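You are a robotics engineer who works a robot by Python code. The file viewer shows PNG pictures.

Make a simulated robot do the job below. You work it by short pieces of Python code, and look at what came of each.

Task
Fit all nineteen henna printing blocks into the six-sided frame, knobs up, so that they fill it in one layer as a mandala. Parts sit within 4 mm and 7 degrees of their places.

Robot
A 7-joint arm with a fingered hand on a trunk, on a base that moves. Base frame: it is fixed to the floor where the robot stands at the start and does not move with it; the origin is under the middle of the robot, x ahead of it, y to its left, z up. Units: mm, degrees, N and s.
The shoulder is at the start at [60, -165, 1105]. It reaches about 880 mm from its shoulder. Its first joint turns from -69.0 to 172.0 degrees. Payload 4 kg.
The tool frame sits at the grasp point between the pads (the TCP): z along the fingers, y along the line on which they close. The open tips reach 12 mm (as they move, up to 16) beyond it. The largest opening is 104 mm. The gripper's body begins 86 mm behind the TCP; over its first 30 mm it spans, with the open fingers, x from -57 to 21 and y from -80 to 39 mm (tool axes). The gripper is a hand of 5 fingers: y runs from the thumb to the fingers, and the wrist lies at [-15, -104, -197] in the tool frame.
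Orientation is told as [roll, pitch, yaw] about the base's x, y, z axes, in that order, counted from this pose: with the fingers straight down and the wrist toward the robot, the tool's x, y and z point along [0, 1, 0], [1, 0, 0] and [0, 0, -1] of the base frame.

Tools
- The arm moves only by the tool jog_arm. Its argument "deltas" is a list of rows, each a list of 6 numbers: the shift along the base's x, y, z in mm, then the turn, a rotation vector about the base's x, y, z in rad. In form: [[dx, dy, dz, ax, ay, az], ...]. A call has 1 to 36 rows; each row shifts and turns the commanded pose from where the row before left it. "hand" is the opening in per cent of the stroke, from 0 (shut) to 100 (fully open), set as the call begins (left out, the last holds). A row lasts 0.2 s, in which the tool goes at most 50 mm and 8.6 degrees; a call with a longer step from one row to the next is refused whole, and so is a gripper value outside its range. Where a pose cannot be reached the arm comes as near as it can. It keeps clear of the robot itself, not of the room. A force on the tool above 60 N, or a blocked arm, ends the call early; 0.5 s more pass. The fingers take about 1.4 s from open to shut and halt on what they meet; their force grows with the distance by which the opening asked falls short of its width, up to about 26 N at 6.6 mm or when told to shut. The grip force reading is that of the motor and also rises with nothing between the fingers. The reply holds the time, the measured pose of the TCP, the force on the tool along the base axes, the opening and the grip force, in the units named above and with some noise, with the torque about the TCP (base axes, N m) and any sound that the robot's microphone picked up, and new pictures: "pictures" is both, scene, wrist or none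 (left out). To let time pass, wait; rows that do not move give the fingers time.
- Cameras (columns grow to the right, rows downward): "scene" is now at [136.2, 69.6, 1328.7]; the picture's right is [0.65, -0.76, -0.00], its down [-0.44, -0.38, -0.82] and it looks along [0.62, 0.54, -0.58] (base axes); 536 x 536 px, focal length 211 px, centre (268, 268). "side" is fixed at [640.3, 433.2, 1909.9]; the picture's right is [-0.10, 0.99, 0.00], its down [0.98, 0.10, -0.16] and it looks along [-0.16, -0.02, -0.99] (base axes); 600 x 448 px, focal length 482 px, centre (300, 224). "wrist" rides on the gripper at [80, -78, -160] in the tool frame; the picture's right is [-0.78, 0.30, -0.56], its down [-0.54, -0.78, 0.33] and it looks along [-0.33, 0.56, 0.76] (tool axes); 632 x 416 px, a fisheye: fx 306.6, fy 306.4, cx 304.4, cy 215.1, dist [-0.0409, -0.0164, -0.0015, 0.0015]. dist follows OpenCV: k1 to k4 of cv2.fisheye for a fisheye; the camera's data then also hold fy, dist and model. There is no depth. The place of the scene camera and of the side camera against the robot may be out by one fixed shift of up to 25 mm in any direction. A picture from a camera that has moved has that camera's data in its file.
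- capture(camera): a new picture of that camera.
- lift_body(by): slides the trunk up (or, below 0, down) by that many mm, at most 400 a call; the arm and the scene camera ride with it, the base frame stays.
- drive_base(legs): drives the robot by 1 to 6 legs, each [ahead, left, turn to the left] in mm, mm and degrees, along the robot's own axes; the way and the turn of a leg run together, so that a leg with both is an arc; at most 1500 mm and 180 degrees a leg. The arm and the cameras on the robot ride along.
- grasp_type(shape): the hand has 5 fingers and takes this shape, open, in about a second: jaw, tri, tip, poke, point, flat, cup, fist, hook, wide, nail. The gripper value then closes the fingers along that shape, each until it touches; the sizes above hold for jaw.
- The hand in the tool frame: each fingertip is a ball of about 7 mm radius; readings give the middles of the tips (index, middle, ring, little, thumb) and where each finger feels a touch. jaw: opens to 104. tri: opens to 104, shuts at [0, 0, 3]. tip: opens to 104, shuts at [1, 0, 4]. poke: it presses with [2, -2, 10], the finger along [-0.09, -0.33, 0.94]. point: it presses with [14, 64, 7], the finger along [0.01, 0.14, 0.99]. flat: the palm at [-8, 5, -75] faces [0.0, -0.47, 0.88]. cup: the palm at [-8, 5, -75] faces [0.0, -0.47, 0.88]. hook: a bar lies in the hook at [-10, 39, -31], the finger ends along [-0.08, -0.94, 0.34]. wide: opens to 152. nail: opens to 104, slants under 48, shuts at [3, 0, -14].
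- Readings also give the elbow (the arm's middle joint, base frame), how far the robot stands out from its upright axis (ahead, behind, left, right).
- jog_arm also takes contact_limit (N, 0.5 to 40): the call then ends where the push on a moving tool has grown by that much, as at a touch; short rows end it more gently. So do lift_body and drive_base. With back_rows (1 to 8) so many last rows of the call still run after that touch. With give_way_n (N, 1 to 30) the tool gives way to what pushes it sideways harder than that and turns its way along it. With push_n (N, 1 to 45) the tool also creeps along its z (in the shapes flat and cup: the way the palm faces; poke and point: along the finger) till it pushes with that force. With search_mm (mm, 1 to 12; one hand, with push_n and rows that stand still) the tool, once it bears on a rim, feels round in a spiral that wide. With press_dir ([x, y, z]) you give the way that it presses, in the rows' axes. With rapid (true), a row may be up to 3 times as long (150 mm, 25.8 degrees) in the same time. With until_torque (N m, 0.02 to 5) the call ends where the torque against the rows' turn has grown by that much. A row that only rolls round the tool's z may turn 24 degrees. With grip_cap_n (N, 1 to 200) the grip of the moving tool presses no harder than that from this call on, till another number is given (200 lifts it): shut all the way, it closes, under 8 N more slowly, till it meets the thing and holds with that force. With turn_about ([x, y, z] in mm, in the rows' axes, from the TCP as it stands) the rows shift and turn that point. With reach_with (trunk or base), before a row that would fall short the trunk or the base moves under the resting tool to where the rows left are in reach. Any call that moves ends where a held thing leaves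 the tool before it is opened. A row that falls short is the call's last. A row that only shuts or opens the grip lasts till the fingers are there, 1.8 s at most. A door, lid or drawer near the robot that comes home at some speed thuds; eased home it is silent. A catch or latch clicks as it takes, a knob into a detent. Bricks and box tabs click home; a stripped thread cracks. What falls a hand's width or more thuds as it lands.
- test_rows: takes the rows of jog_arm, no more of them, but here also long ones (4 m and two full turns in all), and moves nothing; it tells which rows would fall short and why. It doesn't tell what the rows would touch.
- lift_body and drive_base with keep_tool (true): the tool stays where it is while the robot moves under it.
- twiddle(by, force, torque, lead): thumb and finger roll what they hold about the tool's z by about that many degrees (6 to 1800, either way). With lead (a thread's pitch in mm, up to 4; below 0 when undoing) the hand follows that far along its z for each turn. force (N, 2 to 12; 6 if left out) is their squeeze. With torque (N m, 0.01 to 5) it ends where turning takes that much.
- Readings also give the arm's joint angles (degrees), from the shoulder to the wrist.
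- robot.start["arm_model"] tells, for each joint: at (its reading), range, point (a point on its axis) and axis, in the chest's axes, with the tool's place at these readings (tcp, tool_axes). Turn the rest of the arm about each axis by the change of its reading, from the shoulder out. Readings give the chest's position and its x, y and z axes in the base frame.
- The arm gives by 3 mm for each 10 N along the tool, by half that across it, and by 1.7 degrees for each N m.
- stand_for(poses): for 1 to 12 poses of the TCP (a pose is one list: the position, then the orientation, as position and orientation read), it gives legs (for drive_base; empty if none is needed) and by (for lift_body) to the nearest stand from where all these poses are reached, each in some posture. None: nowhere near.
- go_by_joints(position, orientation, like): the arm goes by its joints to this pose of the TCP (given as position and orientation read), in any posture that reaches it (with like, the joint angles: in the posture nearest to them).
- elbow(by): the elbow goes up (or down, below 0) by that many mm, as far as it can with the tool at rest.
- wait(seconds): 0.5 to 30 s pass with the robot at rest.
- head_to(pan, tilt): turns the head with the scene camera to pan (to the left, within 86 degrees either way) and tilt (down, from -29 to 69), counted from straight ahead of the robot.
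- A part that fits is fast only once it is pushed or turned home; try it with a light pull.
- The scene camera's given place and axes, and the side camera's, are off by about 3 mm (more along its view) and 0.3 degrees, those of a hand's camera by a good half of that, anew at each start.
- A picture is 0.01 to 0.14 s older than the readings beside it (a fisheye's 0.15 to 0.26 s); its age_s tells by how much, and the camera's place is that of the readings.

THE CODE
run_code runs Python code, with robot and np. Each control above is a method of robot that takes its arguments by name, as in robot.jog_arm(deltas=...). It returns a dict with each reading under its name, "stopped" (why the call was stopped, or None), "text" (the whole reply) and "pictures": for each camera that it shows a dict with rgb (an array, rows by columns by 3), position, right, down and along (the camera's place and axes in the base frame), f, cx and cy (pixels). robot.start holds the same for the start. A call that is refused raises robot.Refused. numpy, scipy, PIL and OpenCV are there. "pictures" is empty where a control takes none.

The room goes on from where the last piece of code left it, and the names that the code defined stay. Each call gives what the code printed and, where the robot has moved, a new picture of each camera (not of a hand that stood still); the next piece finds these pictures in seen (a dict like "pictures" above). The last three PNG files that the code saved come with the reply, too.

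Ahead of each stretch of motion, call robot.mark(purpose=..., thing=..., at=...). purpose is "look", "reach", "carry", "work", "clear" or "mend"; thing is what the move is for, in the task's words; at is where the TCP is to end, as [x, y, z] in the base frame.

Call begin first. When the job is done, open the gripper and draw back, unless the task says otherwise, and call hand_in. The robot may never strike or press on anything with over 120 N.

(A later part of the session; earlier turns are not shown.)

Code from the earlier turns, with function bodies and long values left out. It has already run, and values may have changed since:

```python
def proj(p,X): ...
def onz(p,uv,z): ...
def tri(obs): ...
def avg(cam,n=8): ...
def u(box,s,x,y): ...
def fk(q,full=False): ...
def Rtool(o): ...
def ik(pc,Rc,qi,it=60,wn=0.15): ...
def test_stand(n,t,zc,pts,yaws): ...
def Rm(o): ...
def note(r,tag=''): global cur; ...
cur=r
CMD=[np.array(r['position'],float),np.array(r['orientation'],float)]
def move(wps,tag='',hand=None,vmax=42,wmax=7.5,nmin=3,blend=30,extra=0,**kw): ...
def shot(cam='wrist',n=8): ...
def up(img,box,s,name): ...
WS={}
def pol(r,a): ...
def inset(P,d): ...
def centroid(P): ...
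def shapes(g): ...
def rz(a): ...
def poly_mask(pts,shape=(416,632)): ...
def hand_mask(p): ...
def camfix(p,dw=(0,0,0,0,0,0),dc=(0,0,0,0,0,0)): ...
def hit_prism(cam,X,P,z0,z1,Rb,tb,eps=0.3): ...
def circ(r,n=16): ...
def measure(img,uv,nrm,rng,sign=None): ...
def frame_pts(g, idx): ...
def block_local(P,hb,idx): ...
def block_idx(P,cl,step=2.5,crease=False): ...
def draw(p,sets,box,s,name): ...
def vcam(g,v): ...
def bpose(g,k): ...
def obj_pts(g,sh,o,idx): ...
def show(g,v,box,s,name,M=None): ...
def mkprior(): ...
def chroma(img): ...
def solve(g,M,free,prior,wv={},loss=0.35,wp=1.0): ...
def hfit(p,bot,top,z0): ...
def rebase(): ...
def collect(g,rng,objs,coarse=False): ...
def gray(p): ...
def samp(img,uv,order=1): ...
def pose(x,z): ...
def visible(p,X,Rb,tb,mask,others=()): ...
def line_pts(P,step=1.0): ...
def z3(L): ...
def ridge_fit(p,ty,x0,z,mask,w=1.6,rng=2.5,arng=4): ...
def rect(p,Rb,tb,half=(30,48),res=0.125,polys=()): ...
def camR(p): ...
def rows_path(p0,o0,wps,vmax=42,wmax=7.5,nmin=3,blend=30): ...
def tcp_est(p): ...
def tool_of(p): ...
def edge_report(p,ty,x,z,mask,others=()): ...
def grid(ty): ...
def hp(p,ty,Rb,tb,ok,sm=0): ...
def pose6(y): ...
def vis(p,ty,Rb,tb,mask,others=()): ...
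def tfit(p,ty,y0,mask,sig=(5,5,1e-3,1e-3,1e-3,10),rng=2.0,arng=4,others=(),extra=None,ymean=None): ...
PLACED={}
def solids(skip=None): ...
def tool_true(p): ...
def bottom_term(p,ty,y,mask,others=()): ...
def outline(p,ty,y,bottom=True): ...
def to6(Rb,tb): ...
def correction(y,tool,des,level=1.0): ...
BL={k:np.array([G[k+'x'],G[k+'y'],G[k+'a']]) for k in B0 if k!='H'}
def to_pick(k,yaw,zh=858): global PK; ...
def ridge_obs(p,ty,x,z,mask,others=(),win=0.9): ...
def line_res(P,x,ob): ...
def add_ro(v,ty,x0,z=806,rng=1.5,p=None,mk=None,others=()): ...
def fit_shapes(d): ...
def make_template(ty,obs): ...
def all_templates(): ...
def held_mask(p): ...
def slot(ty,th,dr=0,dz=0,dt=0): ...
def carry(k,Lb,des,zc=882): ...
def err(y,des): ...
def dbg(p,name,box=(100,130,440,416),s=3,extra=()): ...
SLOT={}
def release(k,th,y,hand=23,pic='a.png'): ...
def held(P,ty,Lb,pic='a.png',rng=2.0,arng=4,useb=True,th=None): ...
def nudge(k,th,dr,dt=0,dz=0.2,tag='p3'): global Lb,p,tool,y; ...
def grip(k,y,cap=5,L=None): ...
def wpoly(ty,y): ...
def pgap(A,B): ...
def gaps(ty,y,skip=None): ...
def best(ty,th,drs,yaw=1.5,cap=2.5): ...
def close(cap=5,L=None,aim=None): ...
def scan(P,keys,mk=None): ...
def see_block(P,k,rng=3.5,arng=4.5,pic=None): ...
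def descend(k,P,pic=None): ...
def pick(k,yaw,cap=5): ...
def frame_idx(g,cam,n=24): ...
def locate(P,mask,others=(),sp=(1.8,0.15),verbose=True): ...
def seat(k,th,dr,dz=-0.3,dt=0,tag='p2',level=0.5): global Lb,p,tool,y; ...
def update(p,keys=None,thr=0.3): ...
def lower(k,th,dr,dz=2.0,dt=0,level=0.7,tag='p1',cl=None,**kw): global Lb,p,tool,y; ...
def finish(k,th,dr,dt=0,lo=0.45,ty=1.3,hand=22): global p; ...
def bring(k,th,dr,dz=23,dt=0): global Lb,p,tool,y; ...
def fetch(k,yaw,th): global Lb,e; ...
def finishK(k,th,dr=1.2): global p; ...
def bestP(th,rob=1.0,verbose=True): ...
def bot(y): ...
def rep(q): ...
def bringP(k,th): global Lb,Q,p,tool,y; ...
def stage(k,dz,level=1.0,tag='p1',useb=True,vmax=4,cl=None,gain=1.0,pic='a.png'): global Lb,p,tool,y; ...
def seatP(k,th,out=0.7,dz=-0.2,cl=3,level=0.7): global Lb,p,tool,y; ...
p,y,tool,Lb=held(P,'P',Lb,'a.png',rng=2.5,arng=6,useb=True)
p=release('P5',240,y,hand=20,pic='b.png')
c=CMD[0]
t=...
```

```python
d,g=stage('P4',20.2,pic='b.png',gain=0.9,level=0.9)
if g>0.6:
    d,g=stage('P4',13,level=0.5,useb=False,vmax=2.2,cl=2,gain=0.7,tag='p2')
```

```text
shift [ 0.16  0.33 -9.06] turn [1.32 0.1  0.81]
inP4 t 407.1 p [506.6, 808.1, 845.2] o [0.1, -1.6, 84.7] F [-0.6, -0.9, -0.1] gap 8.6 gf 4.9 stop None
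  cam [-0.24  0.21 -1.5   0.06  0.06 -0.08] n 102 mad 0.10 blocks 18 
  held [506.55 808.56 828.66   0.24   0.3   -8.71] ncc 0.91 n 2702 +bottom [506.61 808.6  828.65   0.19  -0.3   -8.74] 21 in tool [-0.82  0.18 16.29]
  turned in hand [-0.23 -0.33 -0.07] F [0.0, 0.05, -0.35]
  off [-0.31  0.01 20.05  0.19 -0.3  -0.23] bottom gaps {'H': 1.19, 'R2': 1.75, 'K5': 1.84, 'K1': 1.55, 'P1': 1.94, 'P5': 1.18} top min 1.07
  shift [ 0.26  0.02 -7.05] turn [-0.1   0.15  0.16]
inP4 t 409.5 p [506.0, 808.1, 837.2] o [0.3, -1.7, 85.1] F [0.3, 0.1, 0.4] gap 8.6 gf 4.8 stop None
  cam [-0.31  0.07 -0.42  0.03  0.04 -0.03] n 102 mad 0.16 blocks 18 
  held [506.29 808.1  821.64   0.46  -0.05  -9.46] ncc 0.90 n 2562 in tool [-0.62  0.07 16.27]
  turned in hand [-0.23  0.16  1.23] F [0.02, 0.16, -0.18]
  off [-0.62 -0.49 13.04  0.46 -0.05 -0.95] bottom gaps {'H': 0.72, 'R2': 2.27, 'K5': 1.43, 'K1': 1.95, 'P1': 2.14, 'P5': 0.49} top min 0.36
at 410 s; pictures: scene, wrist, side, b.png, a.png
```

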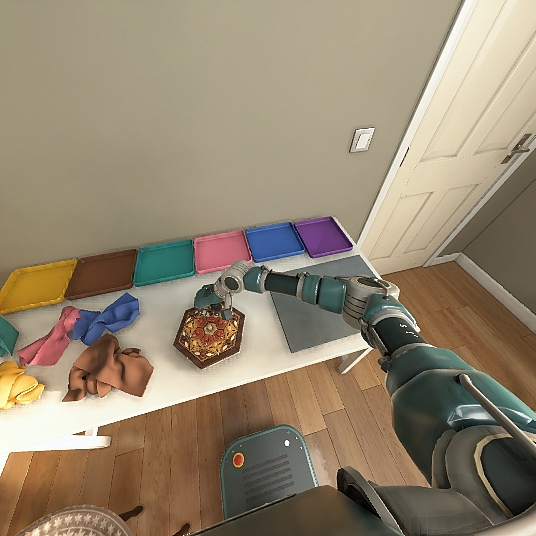

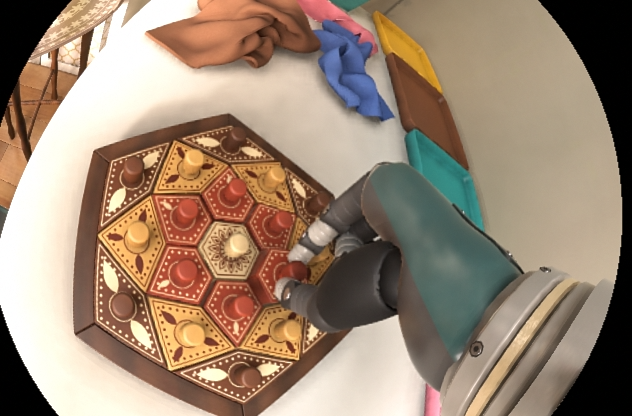

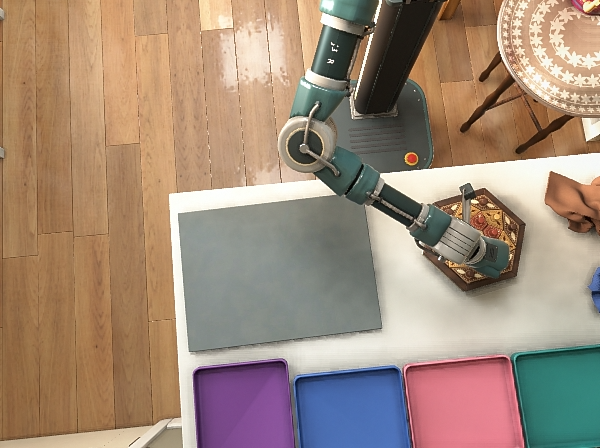

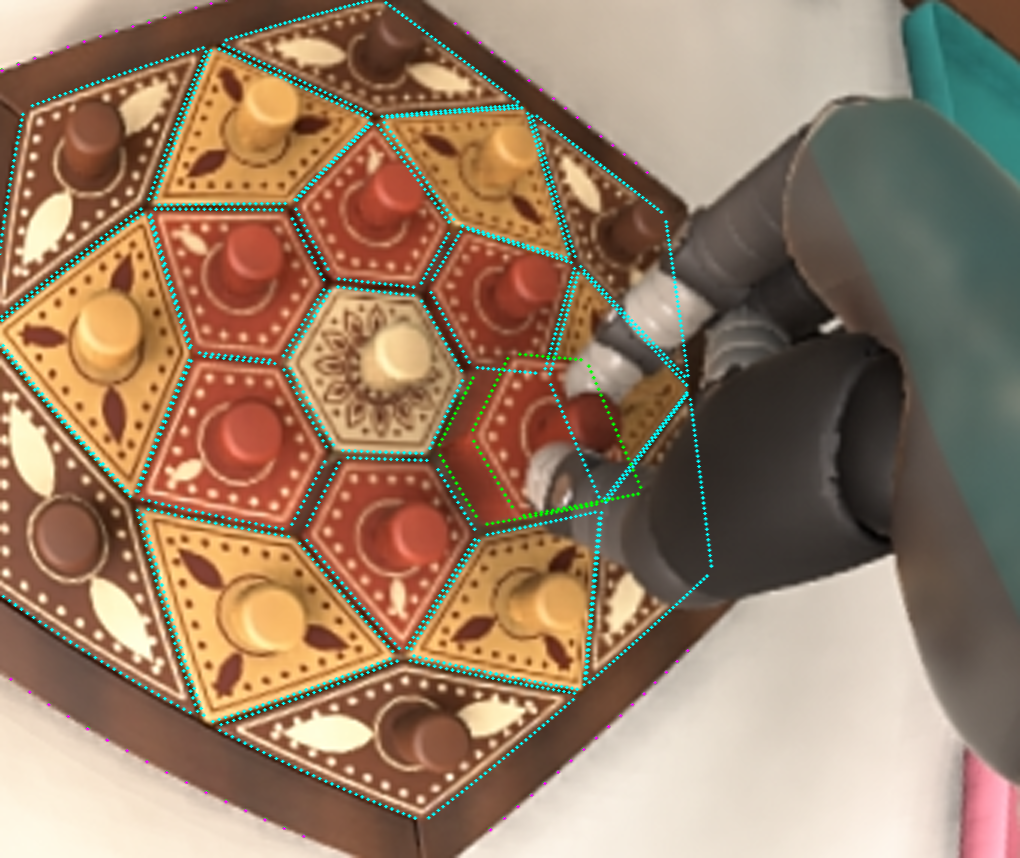

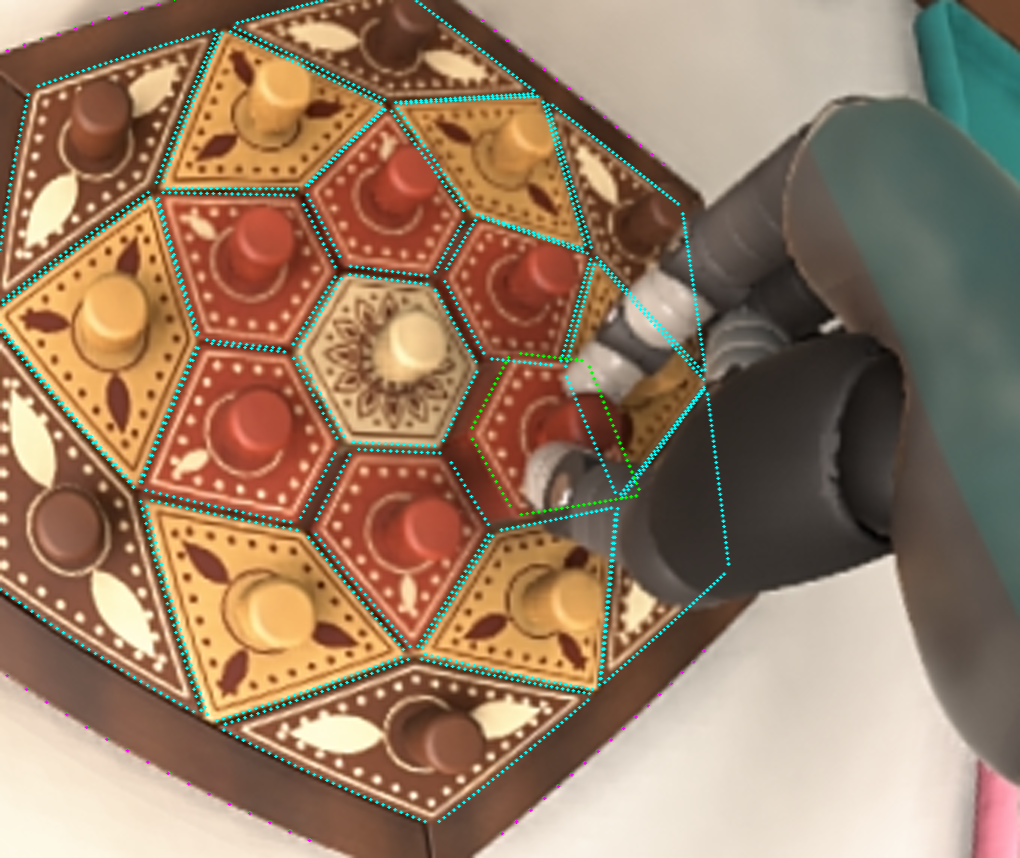

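```python
e=seatP('P4',300,out=0.0,dz=-0.3,level=0.4)
if abs(e[2])<0.9 and np.hypot(e[3],e[4])<2 and np.hypot(e[0],e[1])<1.8 and abs(e[5])<3:
    p=release('P4',300,y,hand=20,pic='b.png');update(p);print(cur.get('touch'))
```

```text
shift [  0.64   0.53 -13.34] turn [-0.18  0.01  0.95]
setP4 t 411.9 p [507.1, 809.0, 824.9] o [0.2, -1.0, 85.7] F [0.5, -0.4, 0.2] gap 8.6 gf 4.9 stop None
  mean F [0.24, -0.07, -0.52]
  cam [-0.18 -1.35 -0.62  0.11  0.02  0.06] n 98 mad 0.13 blocks 17 H[-0.7  0.1 -0.5] P5[-0.8 -0.5 -0.3]
  held [506.5  808.42 808.58  -0.13   0.53 -10.18] ncc 0.91 n 2704 in tool [-0.5   0.01 16.27]
  turned in hand [0.17 0.44 1.24] {'H': 0.75, 'R2': 2.16, 'K5': 1.23, 'K1': 1.53, 'P1': 1.92, 'P5': 0.62}
  ERR radial -0.03 tang 0.09 z -0.02 tilt -0.1 0.5 yaw -2.67
open t 413.6 p [507.0, 809.1, 824.8] o [0.2, -1.0, 85.7] F [0.0, -0.1, -0.2] gap 18.2 gf 0.1 stop None
  cam [-0.01 -0.97 -0.9   0.11  0.02  0.06] n 95 mad 0.17 blocks 17 H[-0.7  0.1 -0.5] P5[-0.8 -0.5 -0.3]
  released [506.68 808.6  -10.19] 0.89 3183
  ERR radial 0.13 tang 0.29 z 0.00 tilt 0.0 0.0 yaw -2.68
None
at 414 s; pictures: scene, wrist, side, a.png, b.png
```

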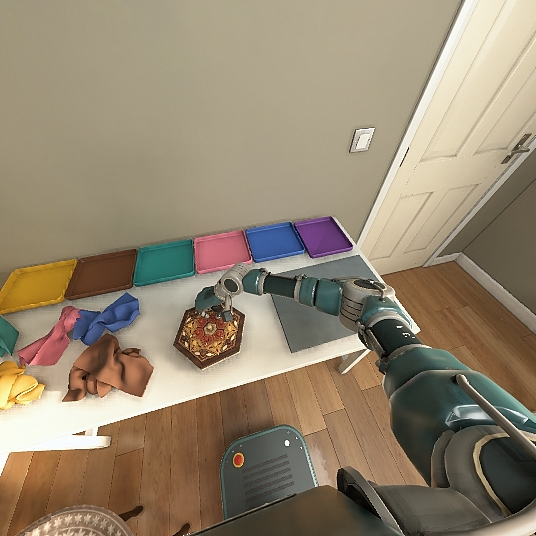

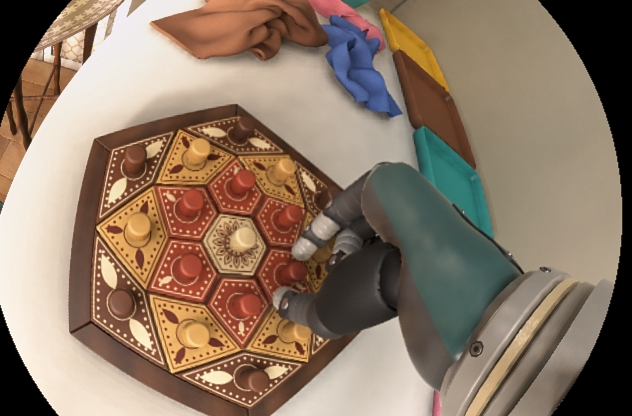

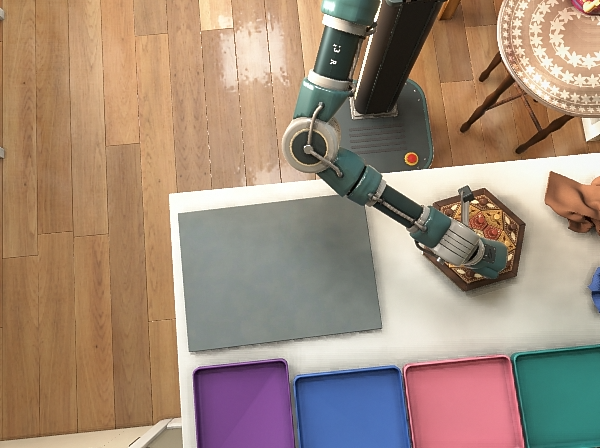

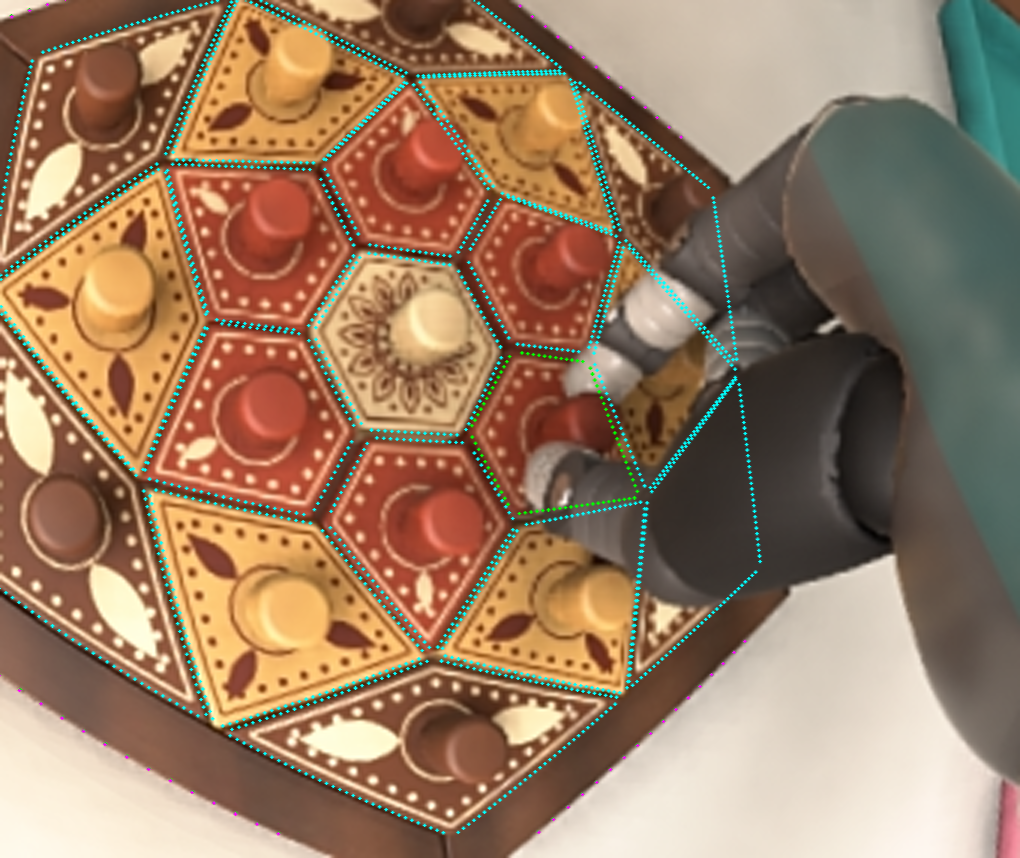

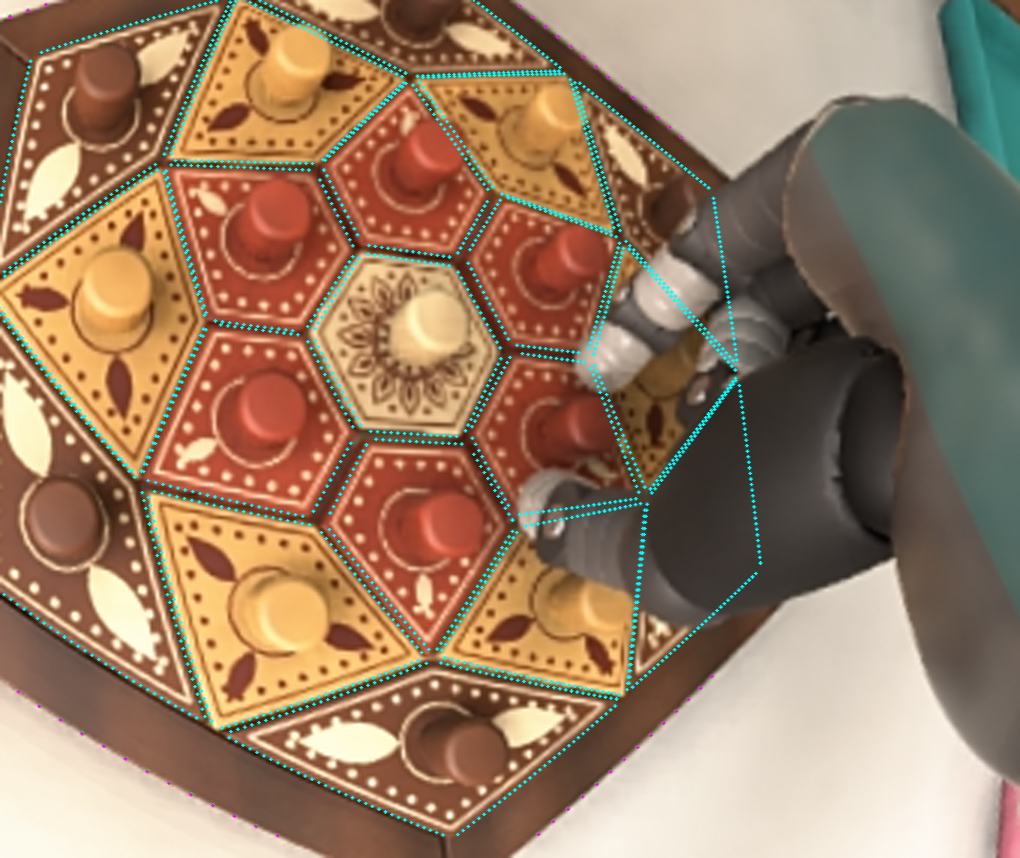

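```python
c=CMD[0].copy();o=CMD[1].copy();end=np.array([500.,680.,960.])
robot.mark(purpose='clear',thing='henna printing blocks',at=[float(v) for v in end])
r=move([(np.r_[c[:2],890],o)],'up',vmax=25)
r=move([(np.r_[c[0],c[1]-20,925],o),(end,np.array([0,0,o[2]]))],'back',hand=100,blend=30,extra=2)
P=shot(n=16);WS['final']=P
S=shot('side',n=16);up(S['rgb'],(415,180,535,300),8,'b.png')
up(P['rgb'],(100,60,400,300),3.5 if False else 4,'a.png')
```

```text
up t 415.3 p [506.6, 807.9, 890.2] o [0.3, -1.2, 86.0] F [0.5, 0.3, -0.6] gap 18.2 gf 0.2 stop None
back t 417.4 p [501.1, 678.9, 960.5] o [0.0, -0.3, 85.9] F [-0.6, -0.3, 0.6] gap 97.1 gf 0.0 stop None
at 428 s; pictures: scene, wrist, side, b.png, a.png
```

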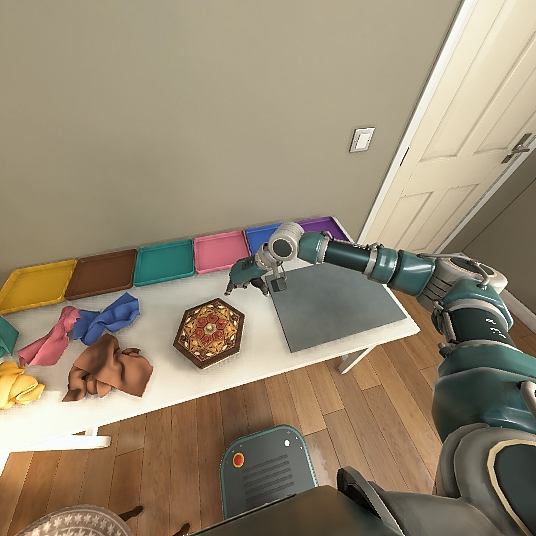

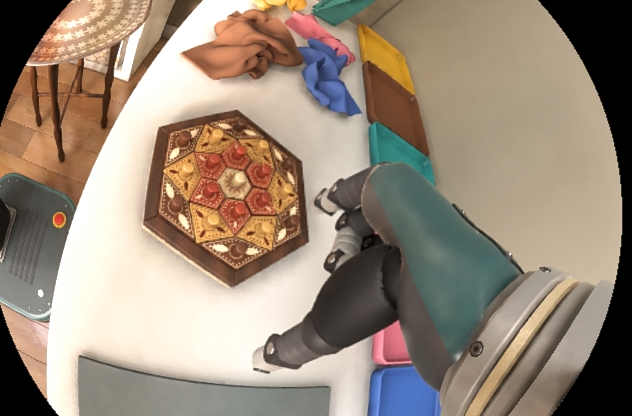

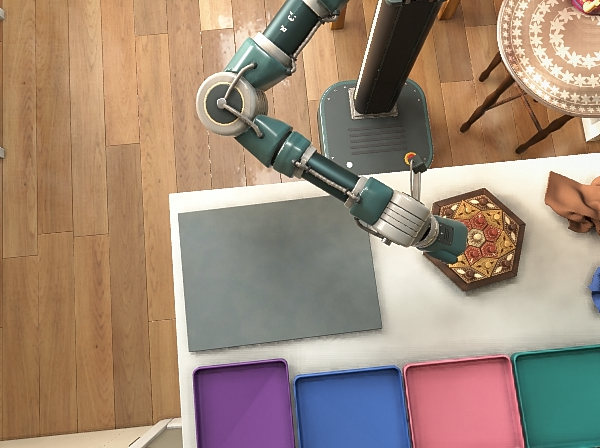

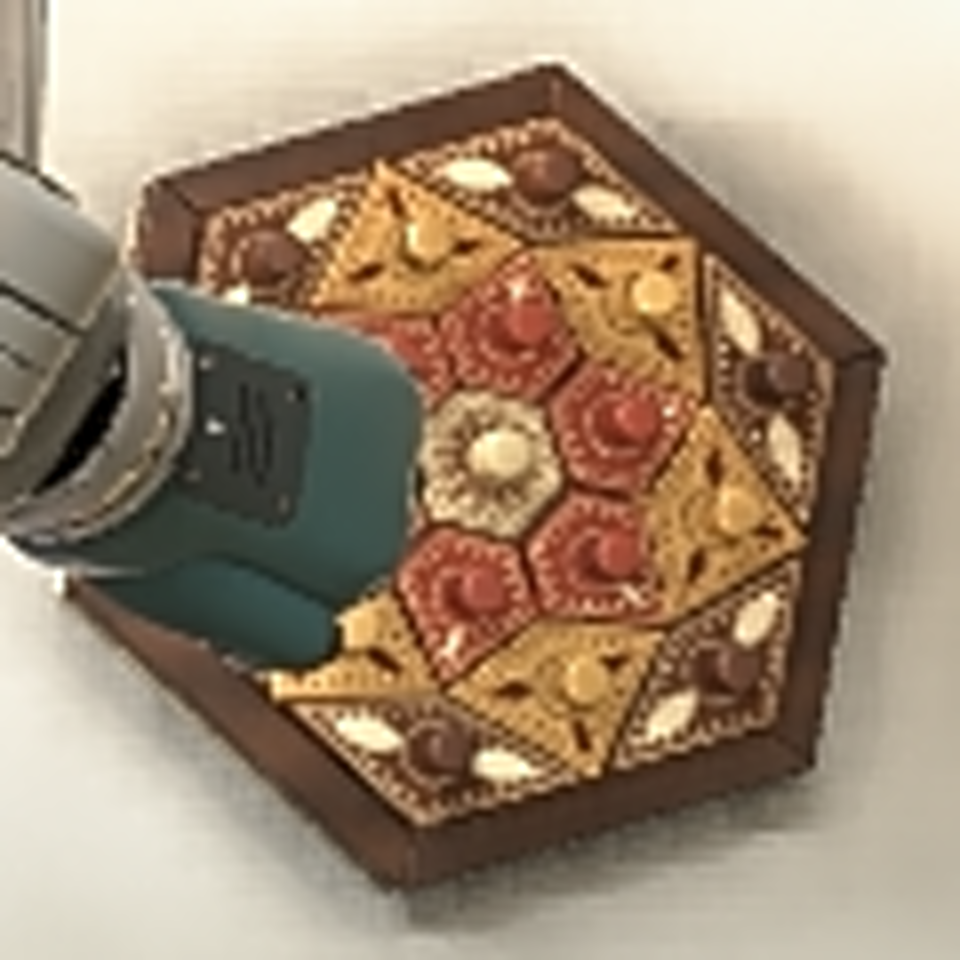

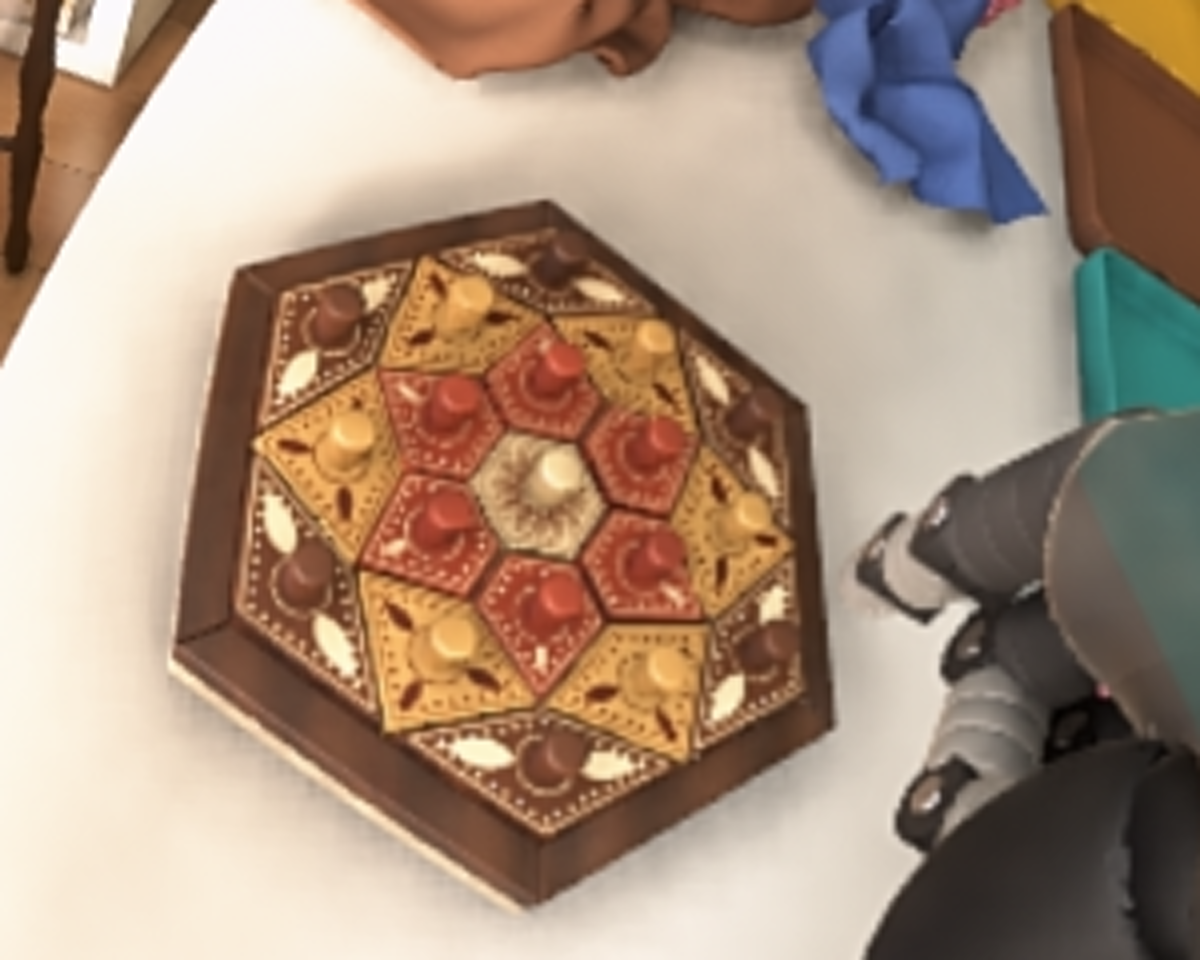

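```python
P=WS['final'];mk=hand_mask(P)
p=locate(P,mk,solids())
for k in PLACED:
    v=p['now'].get(k);q=PLACED[k].copy()
    if v is not None: q[[0,1,5]]=v[0]
    s=slot(k[0],SLOT.get(k,0));a=(q[5]-s[5]+180)%360-180
    if k=='H': a=(a+30)%60-30
    print(k,'seen' if v is not None else 'prev','off %.1f mm  %.1f deg'%(np.linalg.norm(q[:2]-s[:2]),a))
print(len(PLACED))
draw(p,[(outline(p,k[0],PLACED[k],False),(0,255,255)) for k in PLACED],(130,100,320,295),5,'a.png')
```

```text
cam [ 1.24 -2.05 -0.88  0.02  0.03  0.02] n 104 mad 0.12 blocks 8 
H prev off 1.2 mm  -0.6 deg
R4 prev off 0.8 mm  0.0 deg
R6 seen off 0.4 mm  0.1 deg
R3 seen off 0.8 mm  -0.0 deg
R2 seen off 0.5 mm  -0.2 deg
R5 seen off 0.4 mm  0.1 deg
R1 prev off 1.1 mm  0.1 deg
K6 prev off 1.2 mm  -0.6 deg
K2 seen off 0.7 mm  -0.6 deg
K5 prev off 1.2 mm  -0.3 deg
K4 seen off 0.9 mm  -0.2 deg
K3 prev off 0.2 mm  0.5 deg
K1 prev off 1.3 mm  -1.1 deg
P1 prev off 1.8 mm  -1.4 deg
P6 prev off 1.1 mm  -0.7 deg
P3 seen off 1.3 mm  -0.9 deg
P2 prev off 0.9 mm  0.2 deg
P5 seen off 1.0 mm  -0.4 deg
P4 prev off 0.3 mm  -2.7 deg
19
at 428 s; pictures: a.png
```

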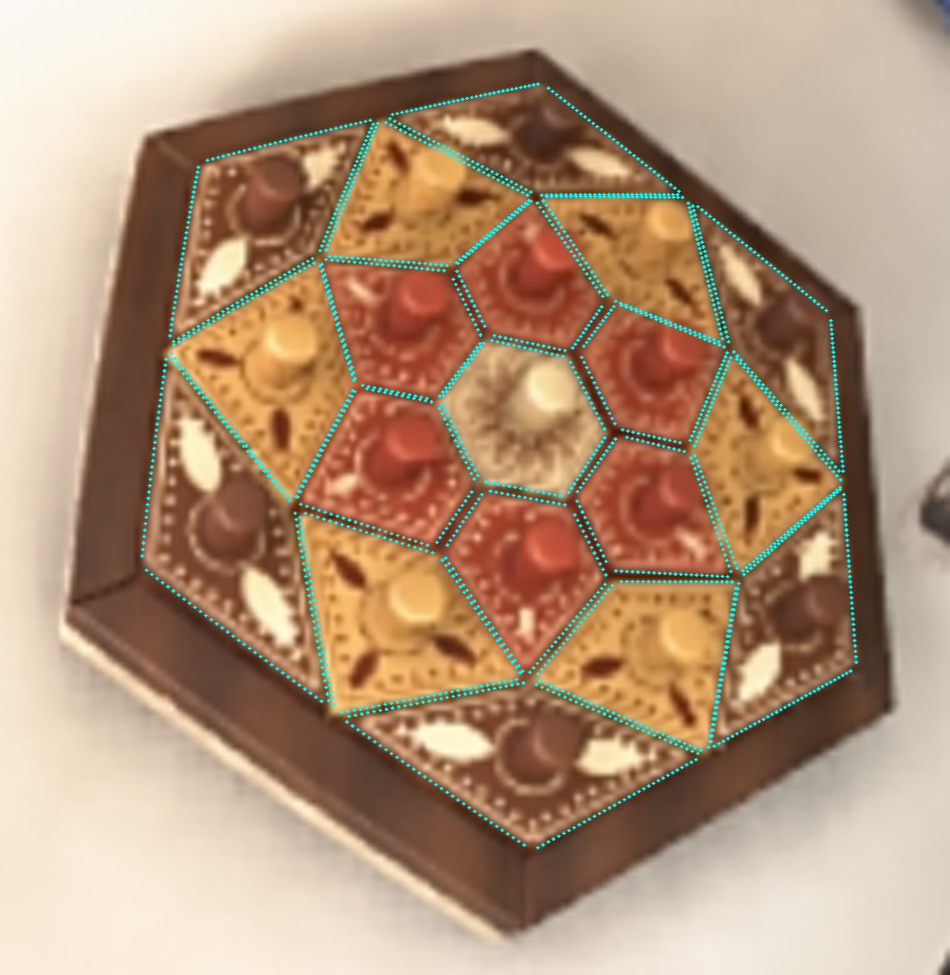

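Request:
hand_in()

```text
Handed in.
```

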